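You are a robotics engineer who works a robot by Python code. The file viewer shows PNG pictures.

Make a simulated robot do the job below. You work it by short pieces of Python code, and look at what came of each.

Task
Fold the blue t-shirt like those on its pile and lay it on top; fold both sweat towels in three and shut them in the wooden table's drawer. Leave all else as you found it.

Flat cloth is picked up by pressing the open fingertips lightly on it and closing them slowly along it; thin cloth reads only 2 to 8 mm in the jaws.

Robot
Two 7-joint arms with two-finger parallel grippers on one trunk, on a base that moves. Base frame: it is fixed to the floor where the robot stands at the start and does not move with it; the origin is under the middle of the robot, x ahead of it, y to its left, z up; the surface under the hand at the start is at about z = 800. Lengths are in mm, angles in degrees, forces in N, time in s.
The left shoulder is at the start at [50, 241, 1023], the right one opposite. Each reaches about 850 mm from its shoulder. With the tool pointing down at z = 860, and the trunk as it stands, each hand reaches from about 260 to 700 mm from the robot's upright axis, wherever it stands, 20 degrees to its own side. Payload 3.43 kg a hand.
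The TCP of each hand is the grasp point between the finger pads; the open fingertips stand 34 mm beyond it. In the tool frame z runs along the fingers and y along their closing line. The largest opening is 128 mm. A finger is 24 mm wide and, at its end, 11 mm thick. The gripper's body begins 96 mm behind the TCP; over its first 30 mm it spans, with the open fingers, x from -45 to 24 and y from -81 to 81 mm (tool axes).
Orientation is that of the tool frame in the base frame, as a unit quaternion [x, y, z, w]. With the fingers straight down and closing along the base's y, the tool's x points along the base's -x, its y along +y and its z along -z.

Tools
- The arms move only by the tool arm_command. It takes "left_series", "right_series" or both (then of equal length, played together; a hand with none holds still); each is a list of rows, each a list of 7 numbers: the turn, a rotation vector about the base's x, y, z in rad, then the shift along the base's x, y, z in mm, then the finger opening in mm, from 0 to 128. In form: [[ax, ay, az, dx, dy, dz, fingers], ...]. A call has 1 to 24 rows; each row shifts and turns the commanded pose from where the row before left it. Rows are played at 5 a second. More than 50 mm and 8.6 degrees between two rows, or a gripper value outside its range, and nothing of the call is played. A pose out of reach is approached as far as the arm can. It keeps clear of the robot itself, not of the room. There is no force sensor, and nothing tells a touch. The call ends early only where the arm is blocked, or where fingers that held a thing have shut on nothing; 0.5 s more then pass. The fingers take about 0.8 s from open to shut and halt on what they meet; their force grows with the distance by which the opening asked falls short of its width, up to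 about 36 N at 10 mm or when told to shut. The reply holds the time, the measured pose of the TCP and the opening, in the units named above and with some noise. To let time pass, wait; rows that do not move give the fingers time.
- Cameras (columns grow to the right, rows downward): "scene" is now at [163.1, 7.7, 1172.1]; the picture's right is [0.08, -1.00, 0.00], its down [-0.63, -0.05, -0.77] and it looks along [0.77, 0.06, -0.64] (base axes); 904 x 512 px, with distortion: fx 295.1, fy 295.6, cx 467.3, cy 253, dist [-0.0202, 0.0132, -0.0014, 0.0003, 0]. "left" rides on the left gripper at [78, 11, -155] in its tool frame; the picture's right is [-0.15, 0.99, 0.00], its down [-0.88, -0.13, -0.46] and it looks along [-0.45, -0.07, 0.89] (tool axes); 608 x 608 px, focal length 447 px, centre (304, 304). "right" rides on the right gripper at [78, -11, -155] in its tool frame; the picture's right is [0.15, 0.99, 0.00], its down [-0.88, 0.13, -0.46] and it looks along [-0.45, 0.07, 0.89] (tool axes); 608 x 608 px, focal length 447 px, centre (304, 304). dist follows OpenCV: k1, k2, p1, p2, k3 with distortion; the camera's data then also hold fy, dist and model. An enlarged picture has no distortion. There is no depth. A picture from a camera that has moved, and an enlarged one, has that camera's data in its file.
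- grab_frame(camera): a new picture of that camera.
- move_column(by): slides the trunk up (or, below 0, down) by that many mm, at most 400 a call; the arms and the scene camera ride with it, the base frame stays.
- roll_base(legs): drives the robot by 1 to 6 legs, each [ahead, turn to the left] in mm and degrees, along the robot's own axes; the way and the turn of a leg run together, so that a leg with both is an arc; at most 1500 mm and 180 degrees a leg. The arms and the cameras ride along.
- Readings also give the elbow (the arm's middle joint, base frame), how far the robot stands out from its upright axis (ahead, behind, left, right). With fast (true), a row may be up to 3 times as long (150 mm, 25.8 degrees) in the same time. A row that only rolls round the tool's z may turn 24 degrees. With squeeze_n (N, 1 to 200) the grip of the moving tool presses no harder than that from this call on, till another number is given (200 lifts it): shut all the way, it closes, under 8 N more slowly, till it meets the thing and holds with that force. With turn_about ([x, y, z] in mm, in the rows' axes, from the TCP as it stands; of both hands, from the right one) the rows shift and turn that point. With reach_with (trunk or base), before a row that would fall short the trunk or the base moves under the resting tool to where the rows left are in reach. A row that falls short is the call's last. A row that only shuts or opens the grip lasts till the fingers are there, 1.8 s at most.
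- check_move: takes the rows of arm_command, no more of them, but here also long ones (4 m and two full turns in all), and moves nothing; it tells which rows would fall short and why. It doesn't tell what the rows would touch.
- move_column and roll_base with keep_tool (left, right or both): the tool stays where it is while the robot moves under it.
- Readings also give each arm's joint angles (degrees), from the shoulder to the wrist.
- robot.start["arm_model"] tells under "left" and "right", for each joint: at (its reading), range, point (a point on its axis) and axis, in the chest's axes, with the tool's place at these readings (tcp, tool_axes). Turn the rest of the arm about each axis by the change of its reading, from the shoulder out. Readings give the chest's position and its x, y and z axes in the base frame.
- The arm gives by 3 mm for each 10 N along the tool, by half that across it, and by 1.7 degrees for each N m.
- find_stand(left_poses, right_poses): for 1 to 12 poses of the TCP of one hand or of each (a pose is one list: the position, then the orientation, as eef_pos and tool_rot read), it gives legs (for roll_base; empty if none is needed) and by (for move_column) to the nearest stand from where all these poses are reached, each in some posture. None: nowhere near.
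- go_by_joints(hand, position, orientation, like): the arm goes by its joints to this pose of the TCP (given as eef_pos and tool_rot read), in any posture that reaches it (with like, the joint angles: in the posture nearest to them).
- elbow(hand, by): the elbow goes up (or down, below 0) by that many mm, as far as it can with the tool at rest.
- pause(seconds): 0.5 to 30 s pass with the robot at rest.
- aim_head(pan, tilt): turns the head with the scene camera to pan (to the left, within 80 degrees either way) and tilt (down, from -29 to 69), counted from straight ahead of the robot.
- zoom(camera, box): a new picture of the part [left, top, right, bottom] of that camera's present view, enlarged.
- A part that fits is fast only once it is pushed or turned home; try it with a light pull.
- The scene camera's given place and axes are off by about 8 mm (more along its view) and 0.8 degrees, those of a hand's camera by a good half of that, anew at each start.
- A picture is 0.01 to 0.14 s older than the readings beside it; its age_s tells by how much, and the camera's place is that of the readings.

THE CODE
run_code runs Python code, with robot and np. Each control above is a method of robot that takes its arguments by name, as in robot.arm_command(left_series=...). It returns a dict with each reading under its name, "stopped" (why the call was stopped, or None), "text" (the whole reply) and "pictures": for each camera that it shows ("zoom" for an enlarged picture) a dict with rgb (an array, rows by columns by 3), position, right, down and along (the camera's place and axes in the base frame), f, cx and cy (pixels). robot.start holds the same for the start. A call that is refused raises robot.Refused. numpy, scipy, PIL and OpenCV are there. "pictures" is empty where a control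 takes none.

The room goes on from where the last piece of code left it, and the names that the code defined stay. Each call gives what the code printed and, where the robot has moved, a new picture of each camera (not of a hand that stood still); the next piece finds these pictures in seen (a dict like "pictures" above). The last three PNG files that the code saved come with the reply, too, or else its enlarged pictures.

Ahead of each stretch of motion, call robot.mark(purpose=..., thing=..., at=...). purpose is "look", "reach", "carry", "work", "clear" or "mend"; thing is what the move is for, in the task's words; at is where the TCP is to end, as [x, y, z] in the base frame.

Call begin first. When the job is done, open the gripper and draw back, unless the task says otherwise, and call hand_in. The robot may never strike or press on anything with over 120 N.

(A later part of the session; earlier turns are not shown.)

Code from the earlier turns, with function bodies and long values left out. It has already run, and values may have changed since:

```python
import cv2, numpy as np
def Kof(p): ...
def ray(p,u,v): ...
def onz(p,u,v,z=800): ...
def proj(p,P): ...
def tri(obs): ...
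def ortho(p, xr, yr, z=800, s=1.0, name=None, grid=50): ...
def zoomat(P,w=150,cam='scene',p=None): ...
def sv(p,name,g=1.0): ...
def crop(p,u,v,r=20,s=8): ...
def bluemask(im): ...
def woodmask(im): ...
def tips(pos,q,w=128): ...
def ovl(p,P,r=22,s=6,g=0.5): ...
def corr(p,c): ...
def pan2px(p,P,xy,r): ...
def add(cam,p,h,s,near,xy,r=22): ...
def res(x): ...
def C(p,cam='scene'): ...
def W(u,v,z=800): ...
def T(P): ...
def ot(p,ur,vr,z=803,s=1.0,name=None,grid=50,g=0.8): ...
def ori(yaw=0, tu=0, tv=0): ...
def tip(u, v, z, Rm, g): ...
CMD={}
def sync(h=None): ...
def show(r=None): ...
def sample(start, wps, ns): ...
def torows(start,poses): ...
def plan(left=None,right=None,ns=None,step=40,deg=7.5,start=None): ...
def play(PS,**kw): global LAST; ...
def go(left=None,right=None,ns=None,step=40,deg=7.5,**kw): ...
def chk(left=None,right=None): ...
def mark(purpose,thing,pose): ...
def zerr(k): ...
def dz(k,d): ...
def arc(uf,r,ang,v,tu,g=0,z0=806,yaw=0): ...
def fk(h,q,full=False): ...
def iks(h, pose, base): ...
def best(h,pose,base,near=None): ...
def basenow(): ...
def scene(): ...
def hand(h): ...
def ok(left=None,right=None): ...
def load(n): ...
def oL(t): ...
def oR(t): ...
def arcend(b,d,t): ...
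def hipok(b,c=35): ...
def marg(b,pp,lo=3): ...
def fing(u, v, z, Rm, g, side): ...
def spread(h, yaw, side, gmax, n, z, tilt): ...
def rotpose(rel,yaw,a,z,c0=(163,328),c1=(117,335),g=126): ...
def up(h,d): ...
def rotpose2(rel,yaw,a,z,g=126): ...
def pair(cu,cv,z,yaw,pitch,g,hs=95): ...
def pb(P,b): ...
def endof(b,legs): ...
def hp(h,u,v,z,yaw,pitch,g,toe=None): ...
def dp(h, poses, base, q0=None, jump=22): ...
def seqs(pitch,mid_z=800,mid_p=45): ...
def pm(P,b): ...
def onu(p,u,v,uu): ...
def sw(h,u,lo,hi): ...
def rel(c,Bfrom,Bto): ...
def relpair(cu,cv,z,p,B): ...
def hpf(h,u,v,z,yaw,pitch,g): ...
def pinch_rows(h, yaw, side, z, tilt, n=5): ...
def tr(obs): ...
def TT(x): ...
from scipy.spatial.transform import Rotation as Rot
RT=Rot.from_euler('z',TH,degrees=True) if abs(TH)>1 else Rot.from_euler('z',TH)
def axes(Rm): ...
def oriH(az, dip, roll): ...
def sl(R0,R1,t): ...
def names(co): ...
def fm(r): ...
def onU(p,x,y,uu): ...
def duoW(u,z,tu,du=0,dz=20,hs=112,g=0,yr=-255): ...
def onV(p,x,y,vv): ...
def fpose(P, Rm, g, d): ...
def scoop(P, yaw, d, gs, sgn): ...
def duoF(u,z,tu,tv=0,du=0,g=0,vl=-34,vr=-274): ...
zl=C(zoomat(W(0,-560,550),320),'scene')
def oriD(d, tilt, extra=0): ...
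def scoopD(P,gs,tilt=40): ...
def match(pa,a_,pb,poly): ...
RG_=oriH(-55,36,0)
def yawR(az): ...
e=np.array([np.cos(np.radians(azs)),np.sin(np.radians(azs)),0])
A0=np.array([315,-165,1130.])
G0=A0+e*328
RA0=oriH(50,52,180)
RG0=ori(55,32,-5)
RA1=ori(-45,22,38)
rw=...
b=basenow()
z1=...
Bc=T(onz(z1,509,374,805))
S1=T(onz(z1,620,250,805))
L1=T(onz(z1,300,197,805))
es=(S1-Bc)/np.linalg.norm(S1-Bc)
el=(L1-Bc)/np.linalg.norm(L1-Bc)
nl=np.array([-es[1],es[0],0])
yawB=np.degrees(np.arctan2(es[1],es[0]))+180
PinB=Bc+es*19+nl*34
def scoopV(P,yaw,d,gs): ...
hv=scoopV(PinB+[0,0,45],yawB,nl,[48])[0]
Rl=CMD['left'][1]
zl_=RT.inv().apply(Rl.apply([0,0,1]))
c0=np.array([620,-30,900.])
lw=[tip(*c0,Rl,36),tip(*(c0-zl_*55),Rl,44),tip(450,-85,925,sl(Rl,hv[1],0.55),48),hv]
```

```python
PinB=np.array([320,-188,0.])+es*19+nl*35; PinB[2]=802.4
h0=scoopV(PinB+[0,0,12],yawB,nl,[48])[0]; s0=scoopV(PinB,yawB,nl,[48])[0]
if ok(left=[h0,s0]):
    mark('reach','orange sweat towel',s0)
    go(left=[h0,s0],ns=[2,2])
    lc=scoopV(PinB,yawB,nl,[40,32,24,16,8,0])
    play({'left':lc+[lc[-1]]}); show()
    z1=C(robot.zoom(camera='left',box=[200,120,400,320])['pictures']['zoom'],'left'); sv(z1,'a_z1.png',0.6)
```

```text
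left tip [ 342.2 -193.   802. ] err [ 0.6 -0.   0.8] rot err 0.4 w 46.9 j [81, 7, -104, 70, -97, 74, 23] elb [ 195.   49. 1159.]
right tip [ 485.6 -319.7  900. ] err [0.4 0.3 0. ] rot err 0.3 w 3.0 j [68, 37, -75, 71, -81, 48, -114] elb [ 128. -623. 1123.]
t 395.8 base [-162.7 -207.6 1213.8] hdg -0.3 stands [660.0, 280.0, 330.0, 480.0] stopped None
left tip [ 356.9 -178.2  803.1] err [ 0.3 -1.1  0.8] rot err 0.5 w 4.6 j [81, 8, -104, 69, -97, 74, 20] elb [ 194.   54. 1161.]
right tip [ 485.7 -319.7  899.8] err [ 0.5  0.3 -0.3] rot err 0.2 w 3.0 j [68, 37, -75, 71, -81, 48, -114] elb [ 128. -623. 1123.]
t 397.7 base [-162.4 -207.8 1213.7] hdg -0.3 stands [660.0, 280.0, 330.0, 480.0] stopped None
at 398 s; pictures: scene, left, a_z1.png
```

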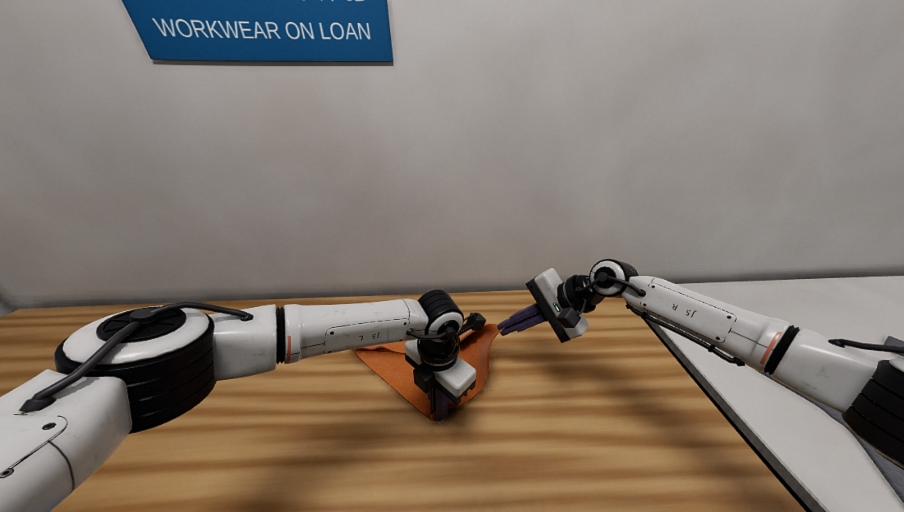

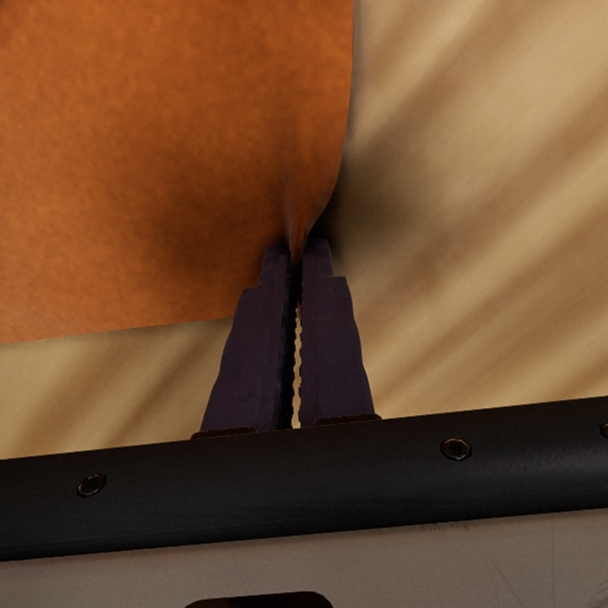

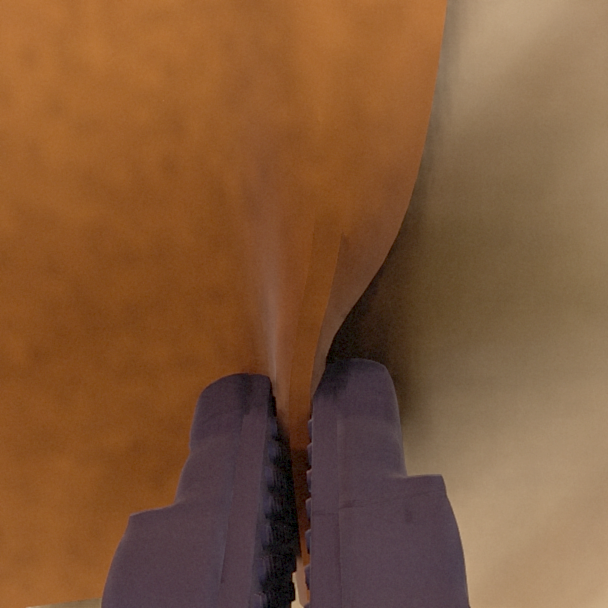

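```python
def duoO(u,z,tu,vc,du=0,dz=0,hs=115,g=0,tvl=-6,tvr=14):
    return tip(u,vc+hs,z,ori(90,tu,tvl),g), tip(u+du,vc-hs,z+dz,ori(-90,tu,tvr),g)
Lf,Rf=duoO(350,1335,42,-250)
Lc,Rc=CMD['left'][1],CMD['right'][1]
lw=[tip(360,-170,860,sl(Lc,Lf[1],0.1),0),tip(375,-135,1060,sl(Lc,Lf[1],0.55),0),Lf]
rw=[tip(480,-325,925,sl(Rc,Rf[1],0.1),0),tip(425,-350,1075,sl(Rc,Rf[1],0.55),0),Rf]
b=basenow()
for p_,q_ in zip(rw,lw): print(fm(best('right',p_,b)),fm(best('left',q_,b)))
if ok(left=lw,right=rw):
    mark('work','orange sweat towel',Lf)
    go(left=lw,right=rw,ns=[2,6,8])
    ps=scene(); z1=C(zoomat(W(350,-250,1330),200),'scene'); sv(z1,'a_z1.png',0.7)
```

```text
(64, [73, 41, -80, 78, -83, 46, -103], 498) (35, [86, 12, -100, 78, -99, 79, 21], 498)
(36, [111, 53, -106, 108, -93, 44, -52], 392) (39, [118, 23, -107, 100, -91, 76, 9], 421)
(32, [137, 45, -89, 99, -79, 83, -31], 425) (28, [140, 27, -92, 93, -81, 87, -22], 449)
left tip [ 351.3 -134.7 1334.5] err [ 1.3  0.2 -0.5] rot err 0.1 w 4.6 j [132, 27, -81, 93, -88, 94, -21] elb [ 101.  153. 1406.]
right tip [ 350.7 -365.2 1334.4] err [ 0.8 -0.1 -0.4] rot err 0.3 w 3.0 j [120, 42, -66, 99, -90, 96, -30] elb [  91. -645. 1341.]
t 401.5 base [-161.8 -207.7 1213.5] hdg -0.3 stands [520.0, 280.0, 430.0, 510.0] stopped None
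at 402 s; pictures: scene, right, left, a_z1.png
```

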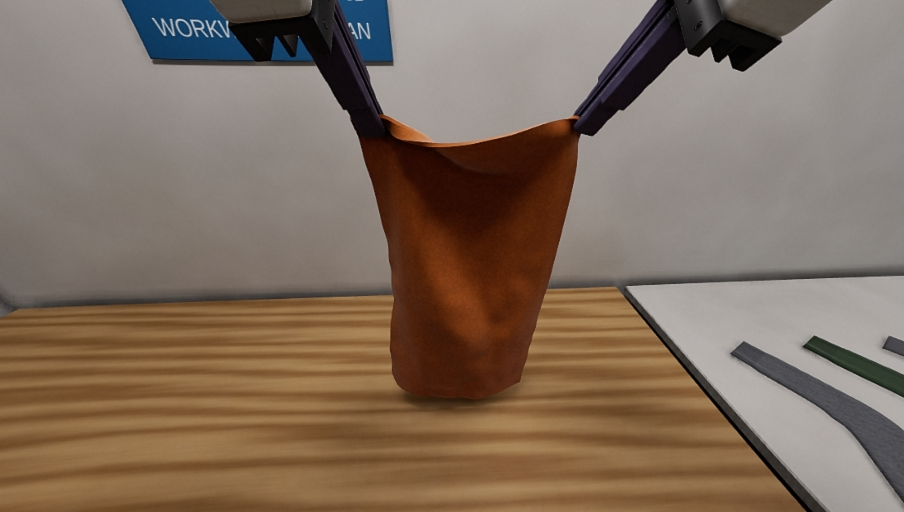

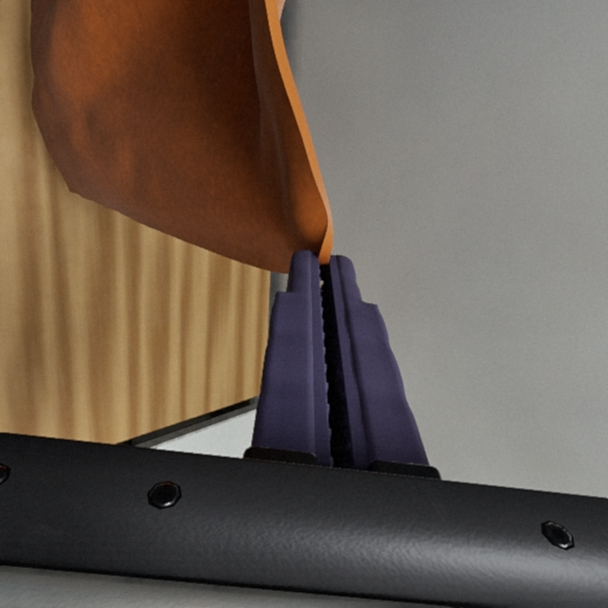

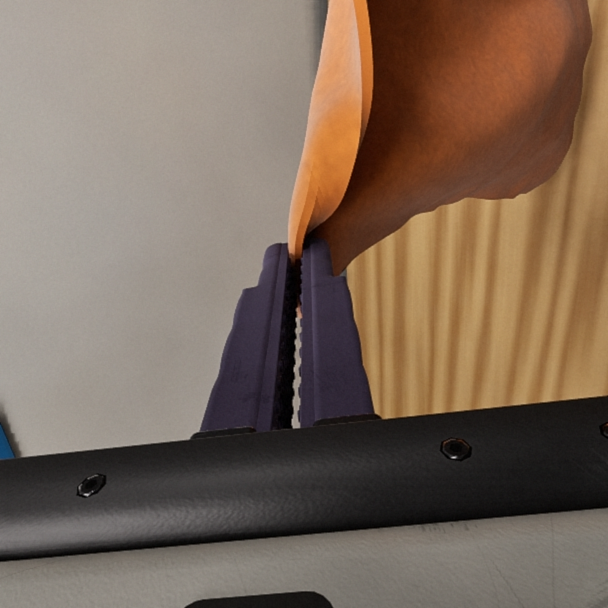

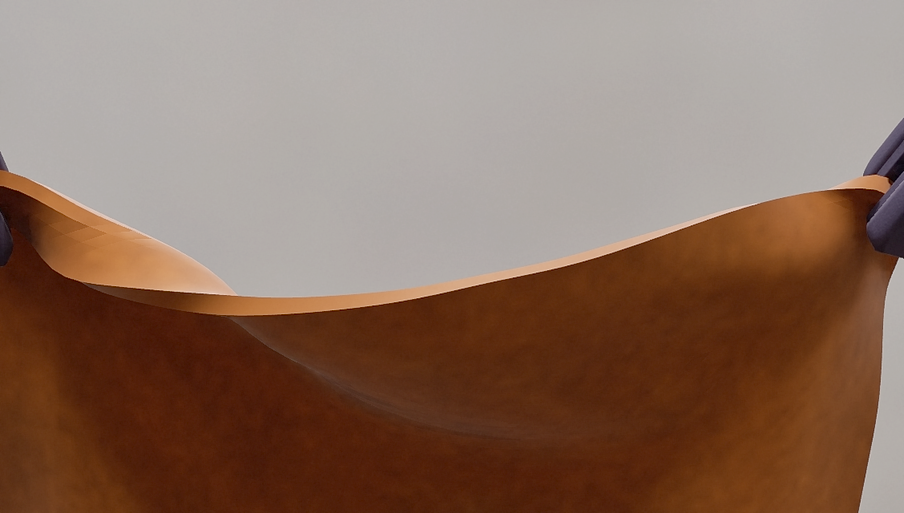

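```python
for px in ((400,388),(455,398),(520,381)): print(onU(ps,*px,355),T(onz(ps,*px,803)))
Lf,Rf=duoO(350,1395,42,-250,hs=124)
if ok(left=[Lf],right=[Rf]):
    mark('work','orange sweat towel',Lf)
    go(left=[Lf],right=[Rf],ns=[3])
    robot.pause(seconds=1.0)
    ps=scene(); sv(ps,'a_scene.png',0.7)
    z1=C(zoomat(W(355,-250,900),200),'scene'); sv(z1,'a_z1.png',0.7)
```

```text
[ 355.  -110.3  888.7] [417.1 -91.5 803. ]
[ 355.  -211.   850.4] [ 386.8 -210.5  803. ]
[ 355.  -334.   891.3] [ 419.3 -355.4  803. ]
left tip [ 350.7 -126.  1394.4] err [ 0.7 -0.1 -0.6] rot err 0.1 w 4.6 j [136, 23, -79, 80, -86, 99, -29] elb [  91.  136. 1427.]
right tip [ 350.4 -373.7 1394.2] err [ 0.5  0.4 -0.6] rot err 0.3 w 3.0 j [126, 37, -64, 86, -88, 102, -36] elb [  89. -623. 1371.]
t 406.4 base [-162.1 -207.6 1213.5] hdg -0.3 stands [520.0, 280.0, 410.0, 490.0] stopped None
at 408 s; pictures: scene, right, left, a_scene.png, a_z1.png
```

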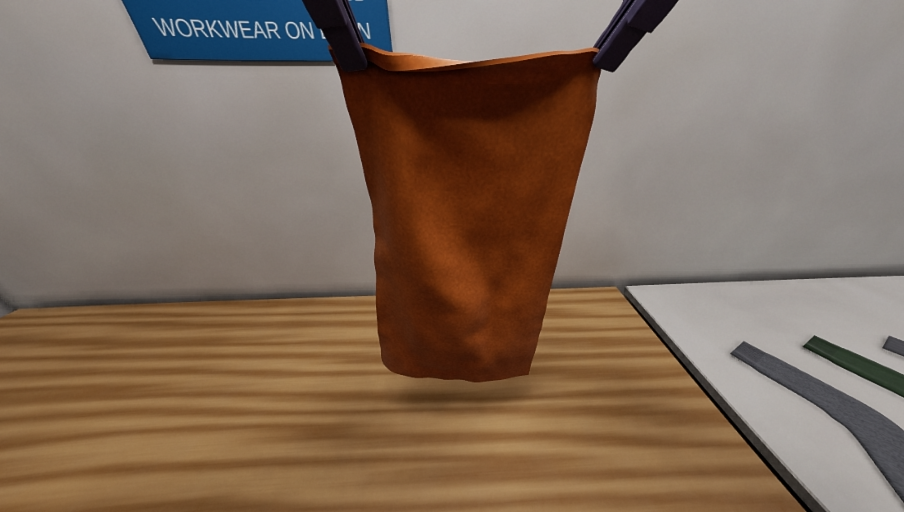

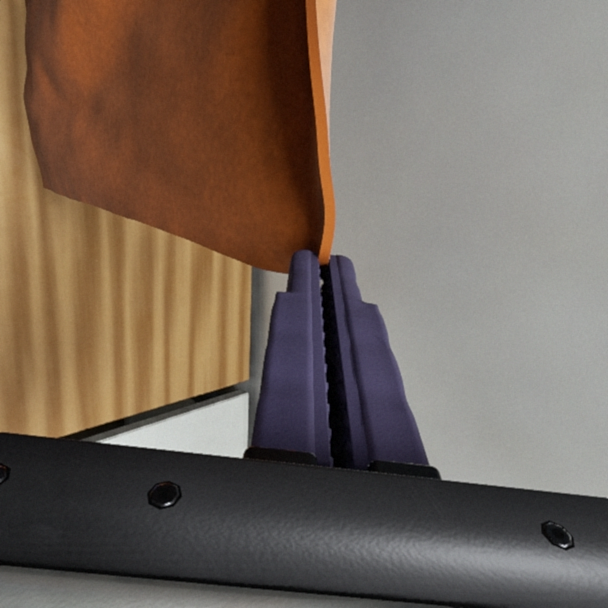

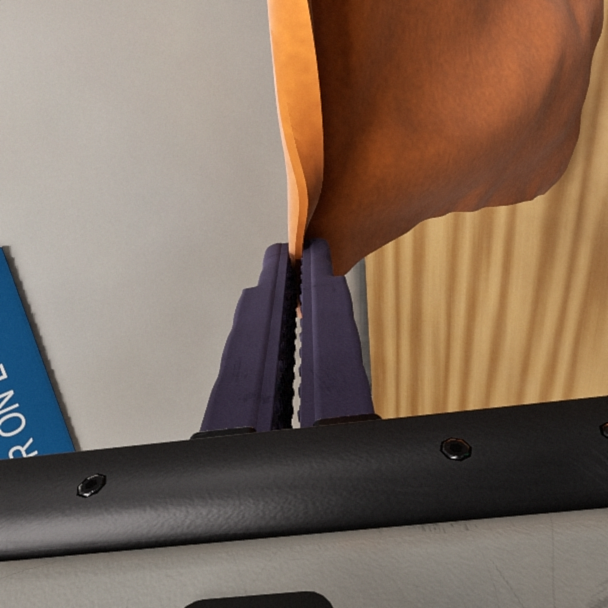

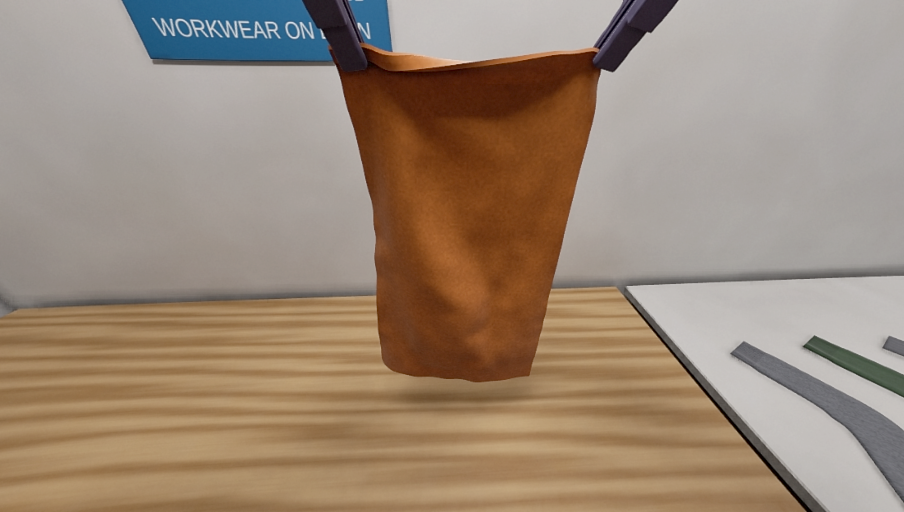

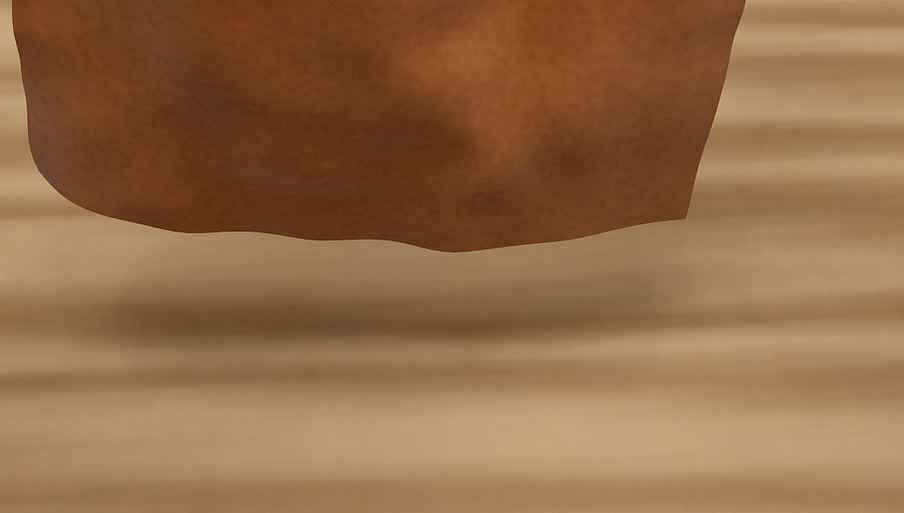

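```python
from scipy.optimize import least_squares
b=basenow()
tgt=np.array([-410,-425,0.0])
def legs_of(x): return [[-90,x[0]],[x[1],0],[-60,x[2]]]
def rs(x):
    e_=endof(b,legs_of(x)); return [e_[0]-tgt[0],e_[1]-tgt[1],(e_[3]-tgt[2])*5]
s_=least_squares(rs,[45,-200,-45]); LG=legs_of(s_.x); print(LG,endof(b,LG))
bb=b
for d_,t_ in LG:
    for k in range(4):
        bb=arcend(bb,d_/4,t_/4); print(np.round(bb),hipok(bb))
print(T(onz(zl,418,372,0)),T(onz(zl,500,380,0)))
```

```text
[[-90, np.float64(52.813259053437655)], [np.float64(-193.6307341719544), 0], [-60, np.float64(-52.48180621585823)]] (np.float64(-410.00000000000006), np.float64(-425.00000000000006), np.float64(1213.5), np.float64(0.0))
[-184. -210. 1214.   13.] True
[-206. -218. 1214.   26.] True
[-224. -230. 1214.   39.] True
[-240. -246. 1214.   52.] True
[-270. -284. 1214.   52.] True
[-299. -323. 1214.   52.] True
[-329. -361. 1214.   52.] True
[-358. -399. 1214.   52.] True
[-368. -410. 1214.   39.] True
[-381. -418. 1214.   26.] True
[-395. -423. 1214.   13.] True
[-410. -425. 1214.    0.] True
[  33.4 -712.     0. ] [  32.4 -823.     0. ]
at 408 s; pictures: none, as the robot has not moved
```

```python
robot.mark(purpose='carry',thing='orange sweat towel',at=W(102,-468,1395).tolist())
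LAST=robot.roll_base(legs=[[float(a),float(c)] for a,c in LG]); sync(); show()
robot.aim_head(pan=-3,tilt=42)
ps=scene(); ot(ps,(-100,500),(-780,0),804,1.1,'a_top.png')
```

```text
left tip [ 236.5   65.1 1394.4] err [0. 0. 0.] rot err 0.0 w 4.6 j [136, 23, -79, 81, -86, 99, -29] elb [-108.  201. 1426.]
right tip [ 336.5 -162.2 1394.7] err [0. 0. 0.] rot err 0.0 w 3.0 j [126, 37, -64, 86, -88, 101, -36] elb [ 198. -496. 1371.]
t 415.4 base [-199.9 -216.3 1213.5] hdg 23.4 stands [520.0, 280.0, 410.0, 490.0] stopped stopped in leg 1: the robot was blocked; the commanded pose is now the measured one
at 417 s; pictures: scene, right, left, a_top.png
```

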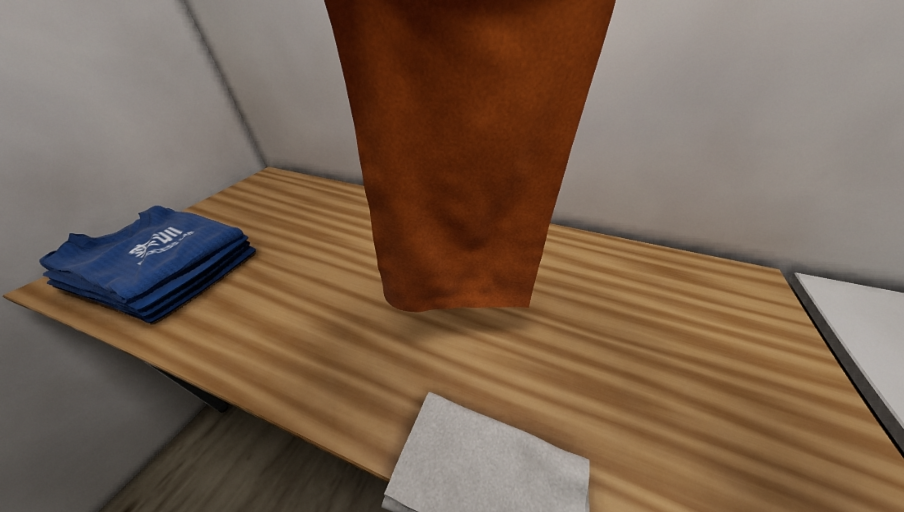

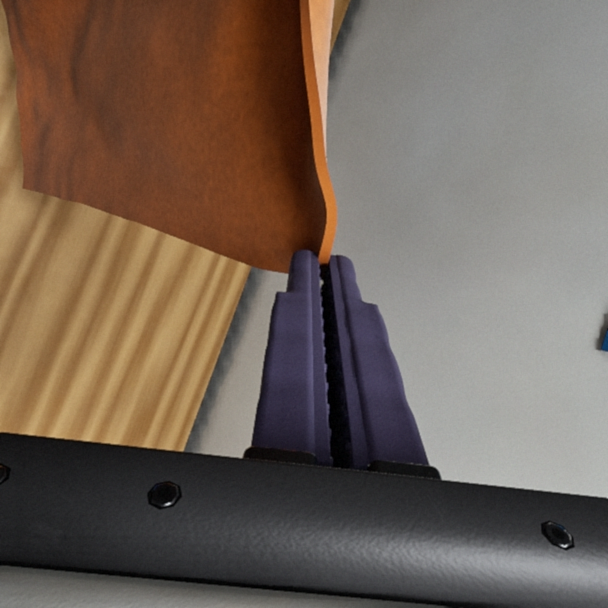

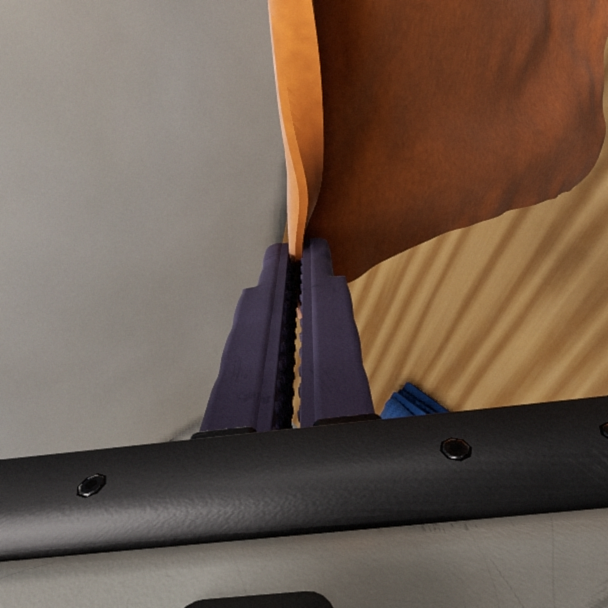

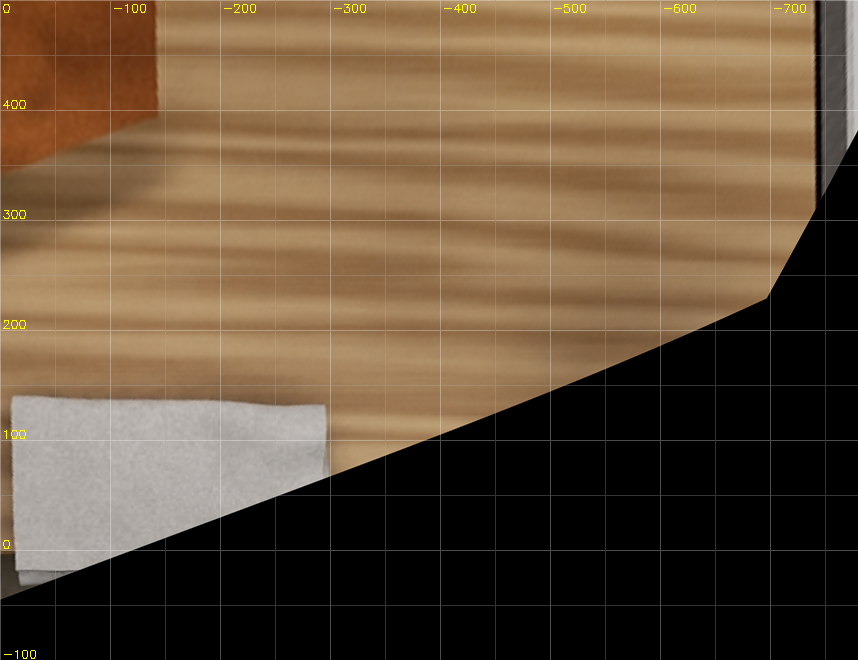

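```python
print(LAST['text'][:900])
robot.aim_head(pan=-35,tilt=69)
ps=scene(); sv(ps,'a_scene.png',0.55)
```

```text
t: 415.4
left_eef_pos: [634.5, -11.3, 1419.4]
left_tool_rot: [0.75, -0.552, 0.254, -0.26]
left_gripper_width: 4.6
left_joint angles: [136.0, 23.4, -78.6, 80.8, -85.8, 98.7, -29.3]
left_elbow: [330.0, 166.0, 1426.0]
right_eef_pos: [712.2, -258.3, 1419.1]
right_tool_rot: [0.55, 0.746, 0.357, 0.116]
right_gripper_width: 3.0
right_joint angles: [125.8, 37.2, -64.4, 86.5, -88.2, 101.4, -36.0]
right_elbow: [557.0, -561.0, 1371.0]
trunk travel left (down, up): [-385.0, 16.0]
robot x, y, heading: [192.0, -242.1, 16.8]
stands out: [520.0, 280.0, 410.0, 490.0]
chest position: [192.4, -239.0, 1213.5]
chest axes: [[0.9561, 0.293, -0.0001], [-0.293, 0.9561, -0.0001], [0.0, 0.0001, 1.0]]
head pan, tilt: [-2.9, 30.0]
stopped in leg 1: the robot was blocked; the commanded pose is now the measured one
at 419 s; pictures: scene, a_scene.png
```

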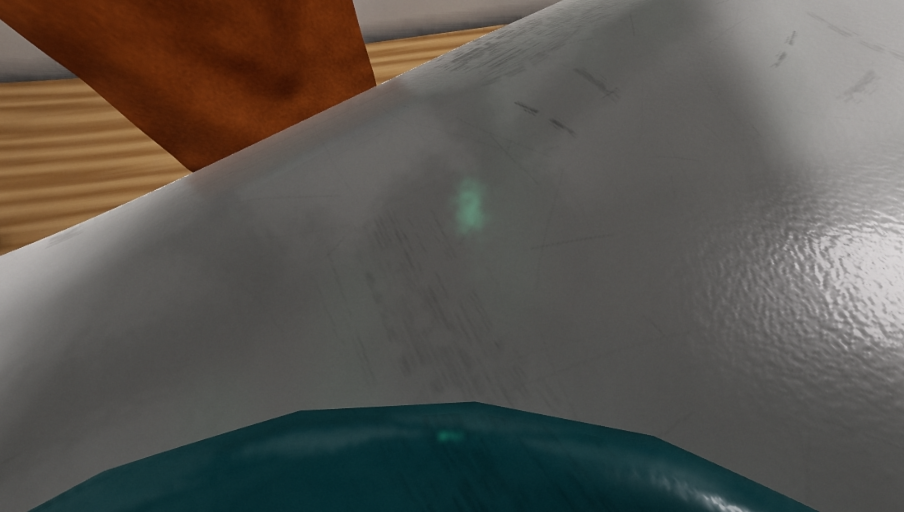

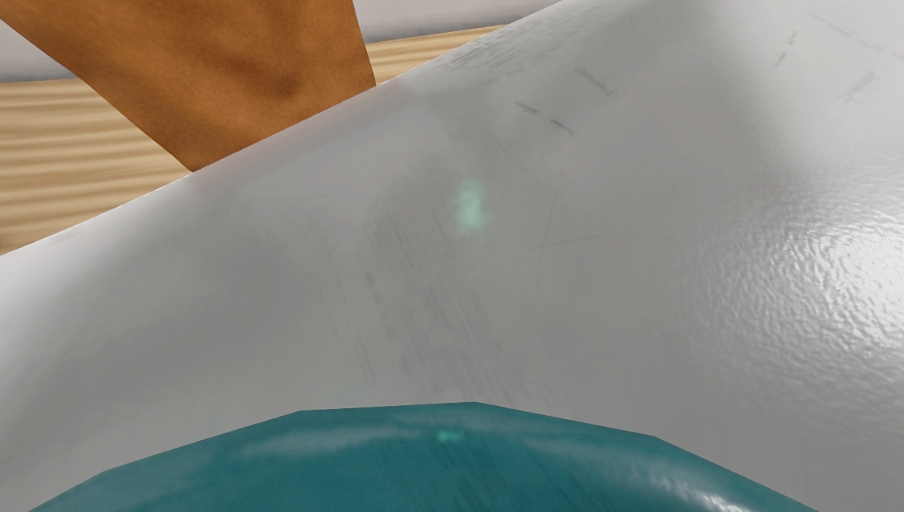

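```python
robot.aim_head(pan=-15,tilt=45)
robot.mark(purpose='mend',thing='orange sweat towel',at=W(140,-110,1395).tolist())
LAST=robot.roll_base(legs=[[-165,0]]); sync(); show()
ps=scene(); sv(ps,'a_scene.png',0.6)
z1=C(zoomat(W(-10,-400,720),260),'scene'); sv(z1,'a_z1.png',0.55)
```

```text
left tip [  88.3    2.7 1394.1] err [0. 0. 0.] rot err 0.0 w 4.6 j [136, 23, -79, 81, -86, 99, -29] elb [-257.  138. 1426.]
right tip [ 189.2 -224.2 1394.4] err [0. 0. 0.] rot err 0.0 w 3.0 j [126, 37, -64, 86, -88, 101, -36] elb [  51. -559. 1371.]
t 422.6 base [-347.  -280.1 1213.5] hdg 23.6 stands [520.0, 280.0, 410.0, 490.0] stopped None
at 424 s; pictures: scene, right, left, a_scene.png, a_z1.png
```

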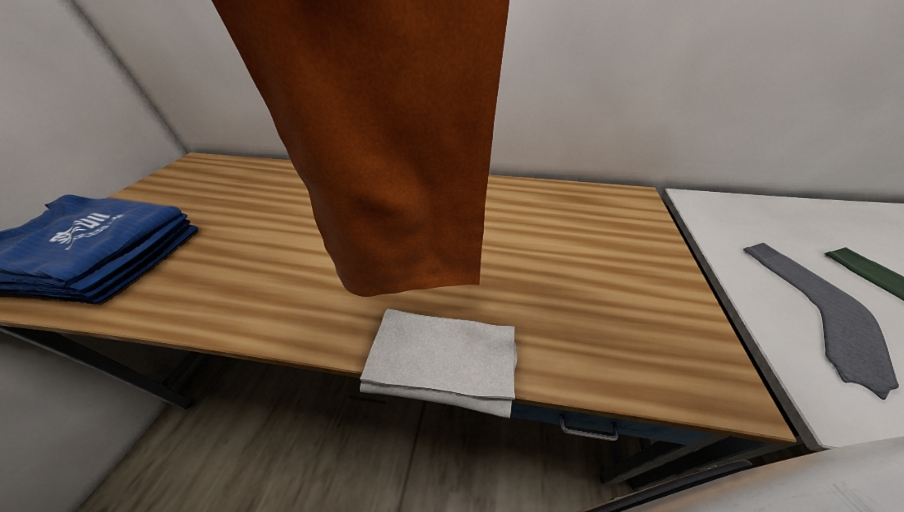

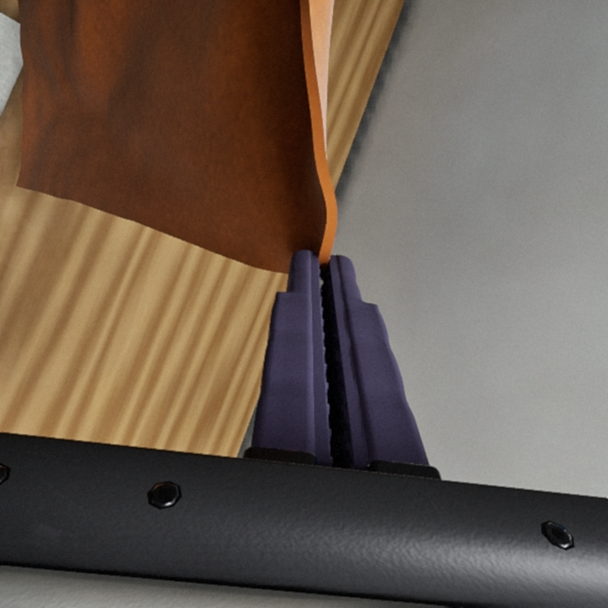

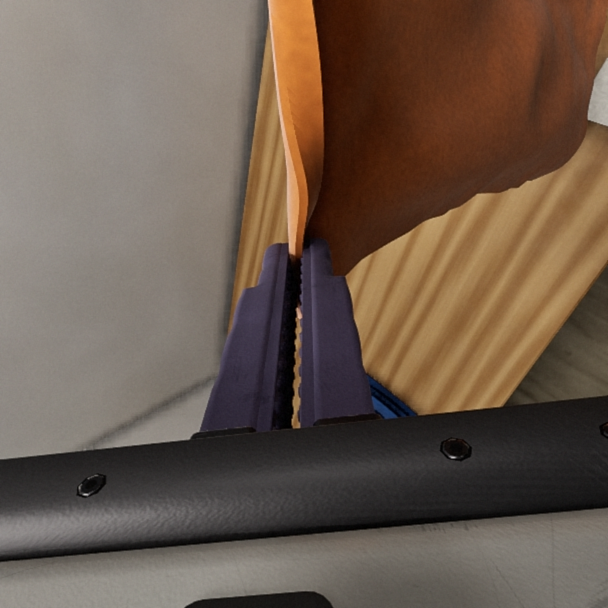

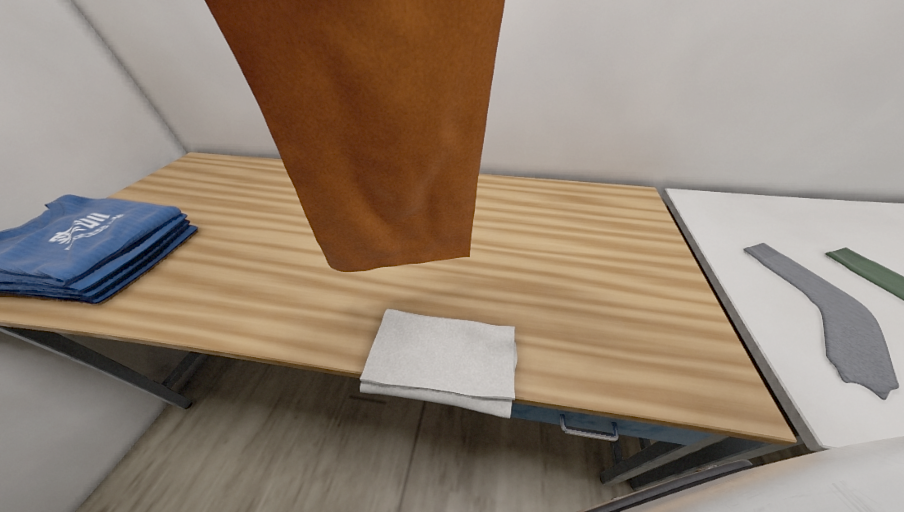

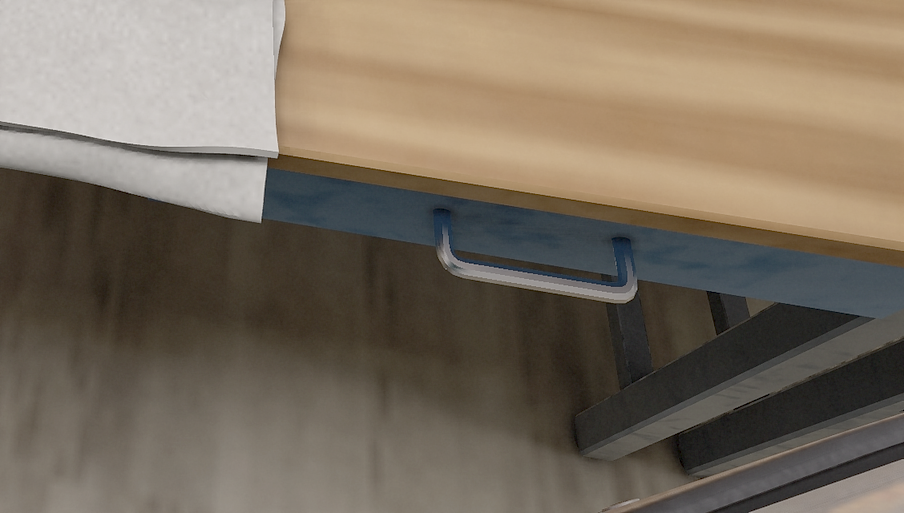

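```python
zh1=z1
b=basenow()
tgt=np.array([-425,-420,0.0])
def legs_of(x): return [[-40,x[0]],[x[1],0],[-30,x[2]]]
s_=least_squares(rs,[40,-100,-60]); LG=legs_of(s_.x); print(LG,endof(b,LG))
robot.mark(purpose='carry',thing='orange sweat towel',at=W(87,-463,1395).tolist())
LAST=robot.roll_base(legs=[[float(a),float(c)] for a,c in LG]); sync(); show()
robot.aim_head(pan=-3,tilt=42)
ps=scene(); ot(ps,(-100,500),(-780,0),804,1.1,'a_top.png')
```

```text
[[-40, np.float64(49.04226153322731)], [np.float64(-98.88897867719398), 0], [-30, np.float64(-72.64852300550135)]] (np.float64(-425.0), np.float64(-420.0), np.float64(1213.5), np.float64(0.0))
left tip [  87.5 -346.2 1394. ] err [0. 0. 0.] rot err 0.0 w 4.3 j [136, 24, -78, 81, -86, 99, -29] elb [-167.  -78. 1426.]
right tip [  83.2 -594.2 1394.8] err [0. 0. 0.] rot err 0.0 w 3.0 j [126, 37, -64, 86, -88, 101, -36] elb [-182. -839. 1371.]
t 431.1 base [-426.3 -418.7 1213.5] hdg -1.4 stands [520.0, 280.0, 420.0, 490.0] stopped None
at 433 s; pictures: scene, right, left, a_top.png
```

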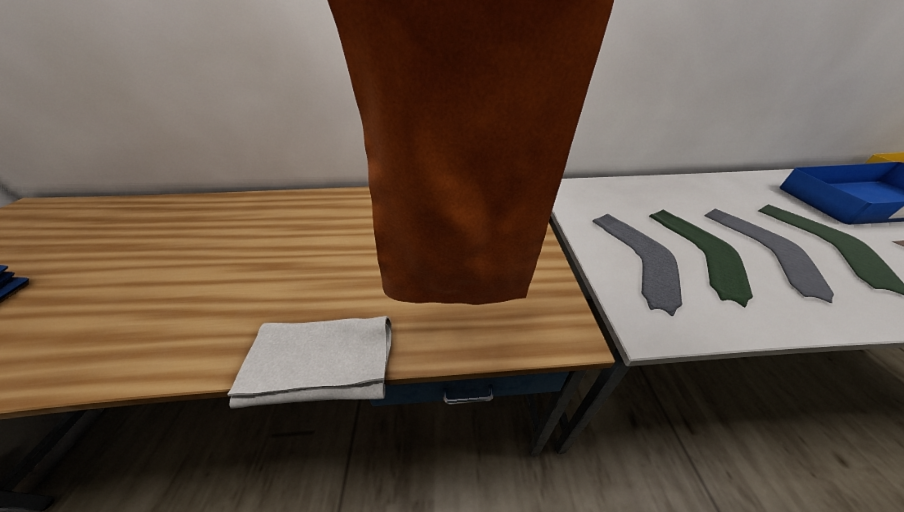

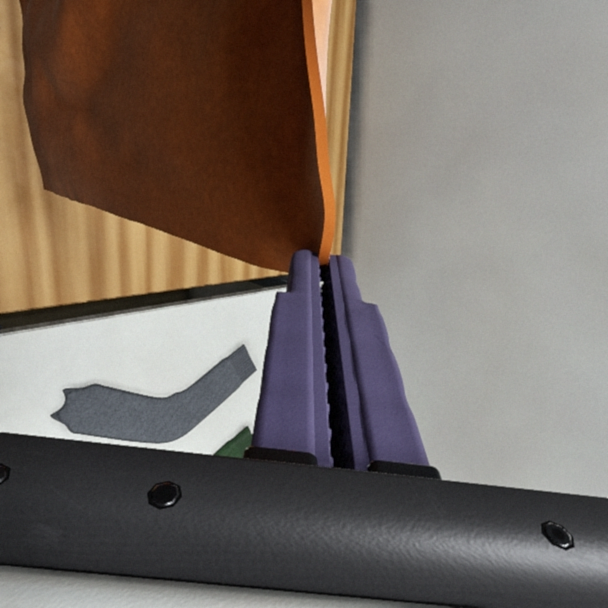

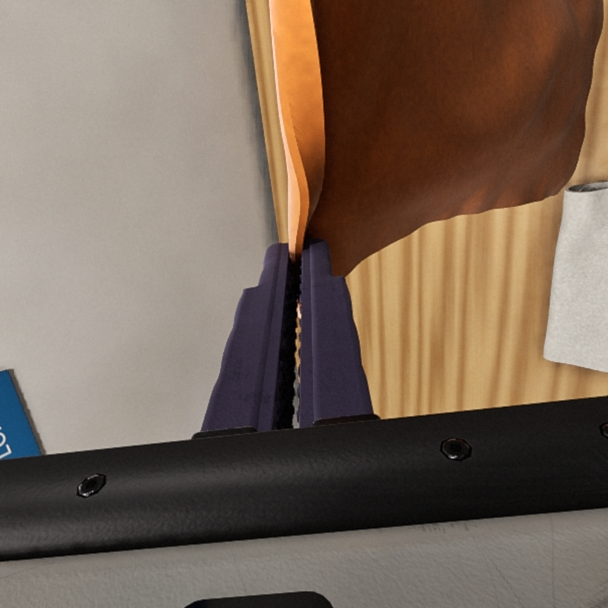

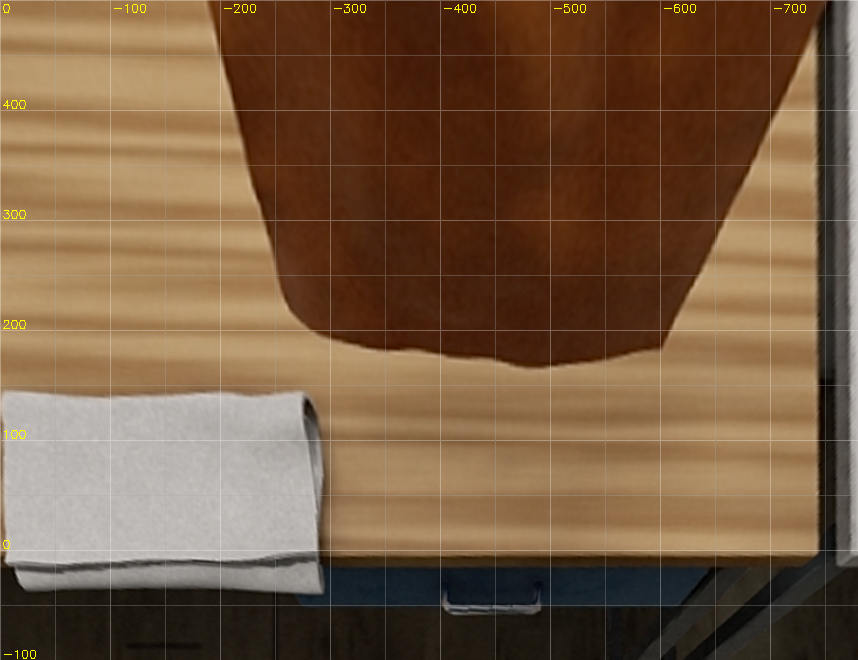

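```python
ps=scene(); pl=hand('left'); pr=hand('right')
z1=C(zoomat(W(90,-430,930),220),'scene'); sv(z1,'a_z1.png',0.6)
zh2=C(zoomat(W(-10,-440,720),260),'scene'); sv(zh2,'a_z2.png',0.55)
sv(pr,'a_right.png',0.7)
print(T(zh1['position']),T(zh2['position']))
```

```text
[-200.2 -243.  1351.1] [-270.3 -430.4 1355.5]
at 435 s; pictures: a_z1.png, a_z2.png, a_right.png
```

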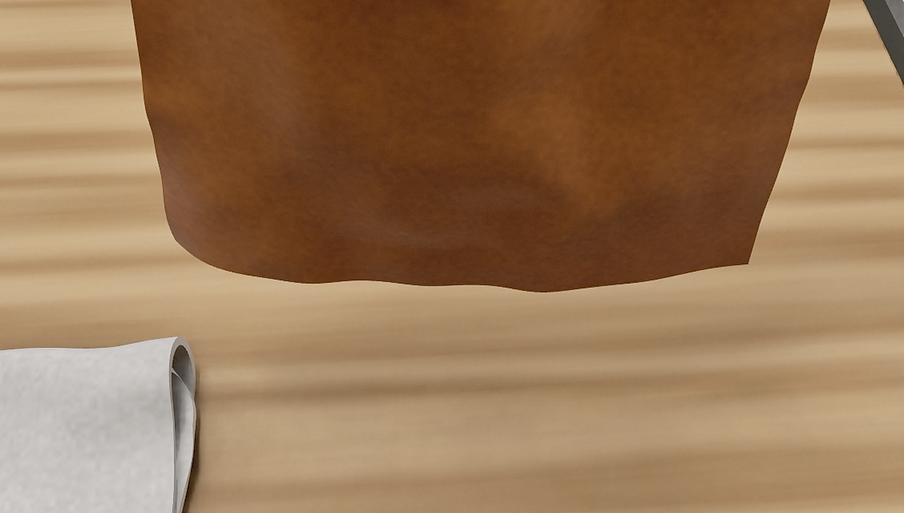

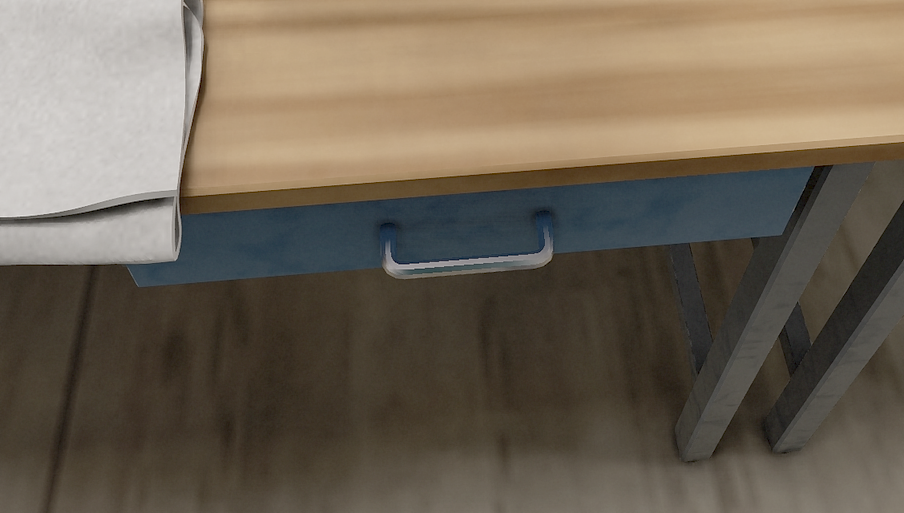

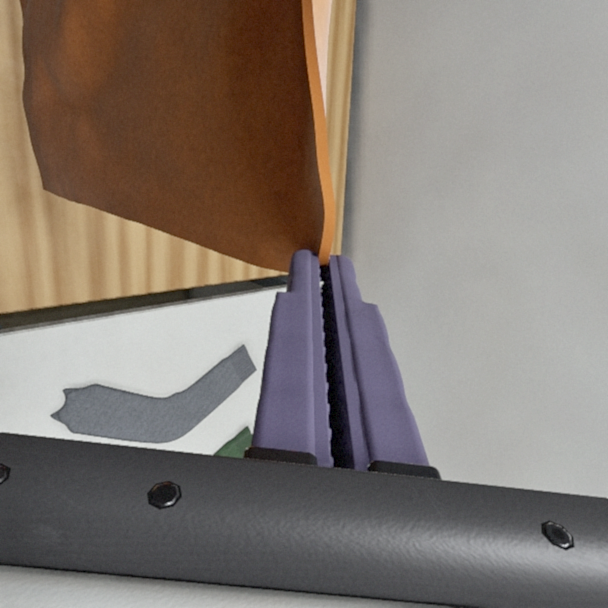

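```python
r=tri([(z1,748,263),(pr,44,189)]); print('corner',T(r[0]),r[1])
print(onU(z1,180,243,100),onU(z1,450,285,95))
for a_,b_ in (((442,212),(388,226)),((622,241),(544,214)),((452,266),(396,272)),((628,294),(546,260))):
    r=tri([(zh1,*a_),(zh2,*b_)]); print(T(r[0]),r[1])
for uu in (10,20,30):
    print(uu,[onU(zh2,*px,uu).round().tolist() for px in ((138,287),(783,235),(812,168),(388,226),(544,214))])
print(onU(zl,95,167,20),onU(zl,620,207,20))
```

```text
corner [  99.6 -575.5  892.3] [0. 0.]
[ 100.  -307.1  931.6] [  95.  -429.1  895.3]
[  12.7 -401.3  704.2] [0. 0.]
[  12.8 -501.7  703.7] [0. 0.]
[ -13.9 -405.6  700.2] [0.4 0.4]
[ -14.8 -499.4  703.6] [0.9 0.9]
10 [[10.0, -232.0, 647.0], [10.0, -670.0, 648.0], [10.0, -667.0, 746.0], [10.0, -402.0, 710.0], [10.0, -501.0, 710.0]]
20 [[20.0, -225.0, 622.0], [20.0, -678.0, 623.0], [20.0, -676.0, 724.0], [20.0, -401.0, 687.0], [20.0, -504.0, 687.0]]
30 [[30.0, -218.0, 597.0], [30.0, -687.0, 597.0], [30.0, -684.0, 702.0], [30.0, -400.0, 664.0], [30.0, -506.0, 664.0]]
[  20.  -230.8  624.3] [  20.  -679.3  623.6]
at 435 s; pictures: none, as the robot has not moved
```

```python
VO=-485
def dO(u,z,tu,du=0,dz=14,hs=127,g=0): return duoO(u,z,tu,VO,du=du,dz=dz,hs=hs,g=g,tvl=-6,tvr=12)
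w1=[dO(230,1355,48),dO(362,1312,55)]
w2=[dO(352,1290,54),dO(318,1252,50),dO(225,1160,42)]
b=basenow()
for l_,r_ in w1+w2: print(fm(best('left',l_,b)),fm(best('right',r_,b)))
if ok(left=[w[0] for w in w1+w2],right=[w[1] for w in w1+w2]):
    mark('work','orange sweat towel',w2[-1][0])
    go(left=[w[0] for w in w1],right=[w[1] for w in w1],ns=[6,6])
    go(left=[w[0] for w in w2],right=[w[1] for w in w2],ns=[3,3,5])
    ps=scene(); pr=hand('right'); pl=hand('left')
```

```text
(38, [132, 16, -97, 65, -89, 77, -38], 536) (40, [130, 32, -92, 68, -84, 74, -52], 529)
(27, [116, 4, -89, 37, -104, 64, -52], 591) (38, [122, 18, -107, 40, -74, 53, -68], 587)
(31, [115, 8, -90, 46, -106, 64, -46], 577) (46, [115, 23, -89, 49, -93, 59, -62], 572)
(37, [114, 14, -91, 60, -106, 68, -39], 548) (53, [113, 30, -89, 63, -95, 62, -54], 542)
(46, [116, 25, -100, 88, -103, 69, -21], 466) (50, [112, 44, -93, 91, -97, 65, -40], 455)
left tip [ 361.4 -359.  1310.8] err [-0.6 -1.  -1.1] rot err 0.2 w 4.3 j [115, 4, -88, 37, -105, 64, -52] elb [ -90. -182. 1347.]
right tip [ 361.9 -611.9 1325.3] err [ 0.   0.1 -0.6] rot err 0.4 w 3.0 j [110, 17, -71, 39, -106, 66, -68] elb [-104. -741. 1325.]
t 437.4 base [-426.4 -419.  1213.5] hdg -1.4 stands [800.0, 280.0, 310.0, 380.0] stopped None
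left tip [ 225.  -358.2 1160.3] err [-0.2 -0.2  0.2] rot err 0.4 w 4.3 j [111, 25, -93, 89, -107, 74, -22] elb [ -99.  -70. 1318.]
right tip [ 225.2 -612.2 1174.5] err [-0.1 -0.3  0.2] rot err 0.8 w 3.0 j [99, 43, -74, 92, -106, 74, -41] elb [-151. -864. 1256.]
t 440.2 base [-426.5 -419.  1214.4] hdg -1.4 stands [670.0, 280.0, 420.0, 510.0] stopped None
at 441 s; pictures: scene, right, left
```

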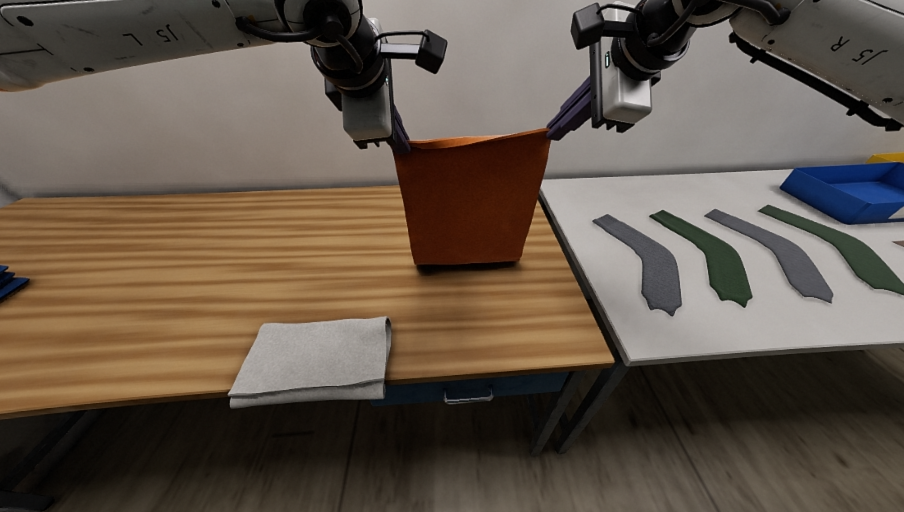

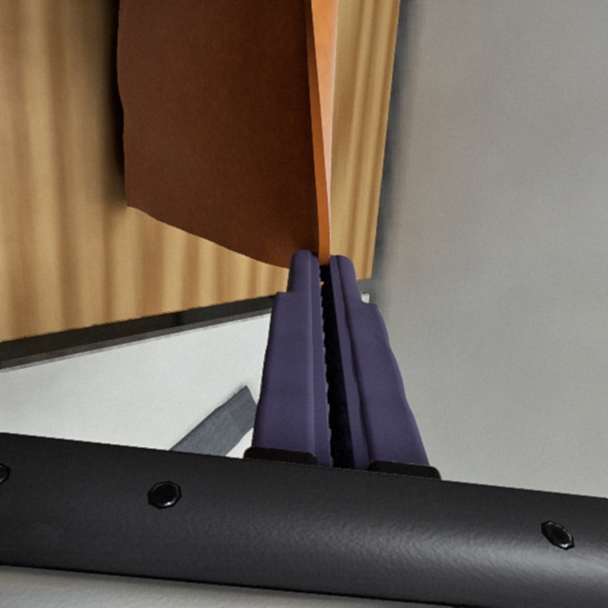

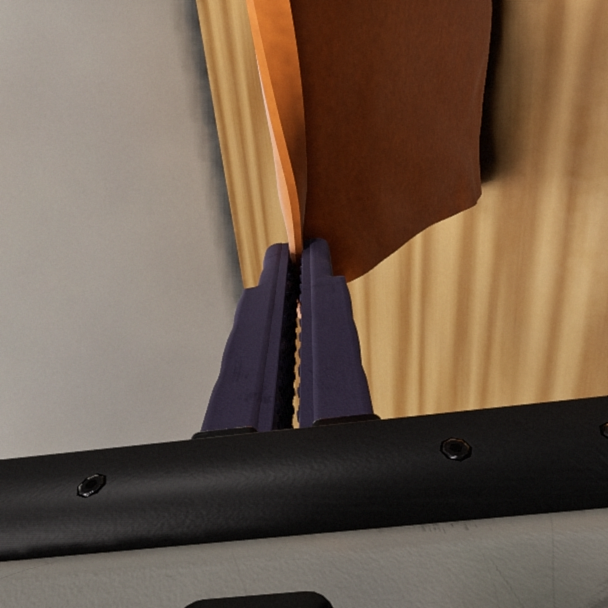

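```python
print(T(onz(ps,416,265,808)),T(onz(ps,518,261,808)))
w2=[dO(130,1065,30,hs=126),dO(25,985,14,hs=126)]
if ok(left=[w[0] for w in w2],right=[w[1] for w in w2]):
    mark('work','orange sweat towel',w2[-1][0])
    go(left=[w[0] for w in w2],right=[w[1] for w in w2],ns=[5,5])
    ps=scene(); ot(ps,(-100,500),(-780,-200),804,1.4,'a_top.png')
```

```text
[ 300.6 -334.9  808. ] [ 294.5 -608.4  808. ]
left tip [  25.  -359.3  985.3] err [-0.3 -0.5  0.3] rot err 0.6 w 4.3 j [101, 32, -96, 114, -96, 79, -5] elb [ -98.  -38. 1264.]
right tip [  24.6 -611.3  999.6] err [-0.7 -0.3  0.5] rot err 0.5 w 3.0 j [88, 57, -79, 119, -93, 81, -29] elb [-205. -916. 1211.]
t 445.0 base [-426.3 -418.9 1214.3] hdg -1.4 stands [490.0, 280.0, 450.0, 560.0] stopped None
at 445 s; pictures: scene, right, left, a_top.png
```

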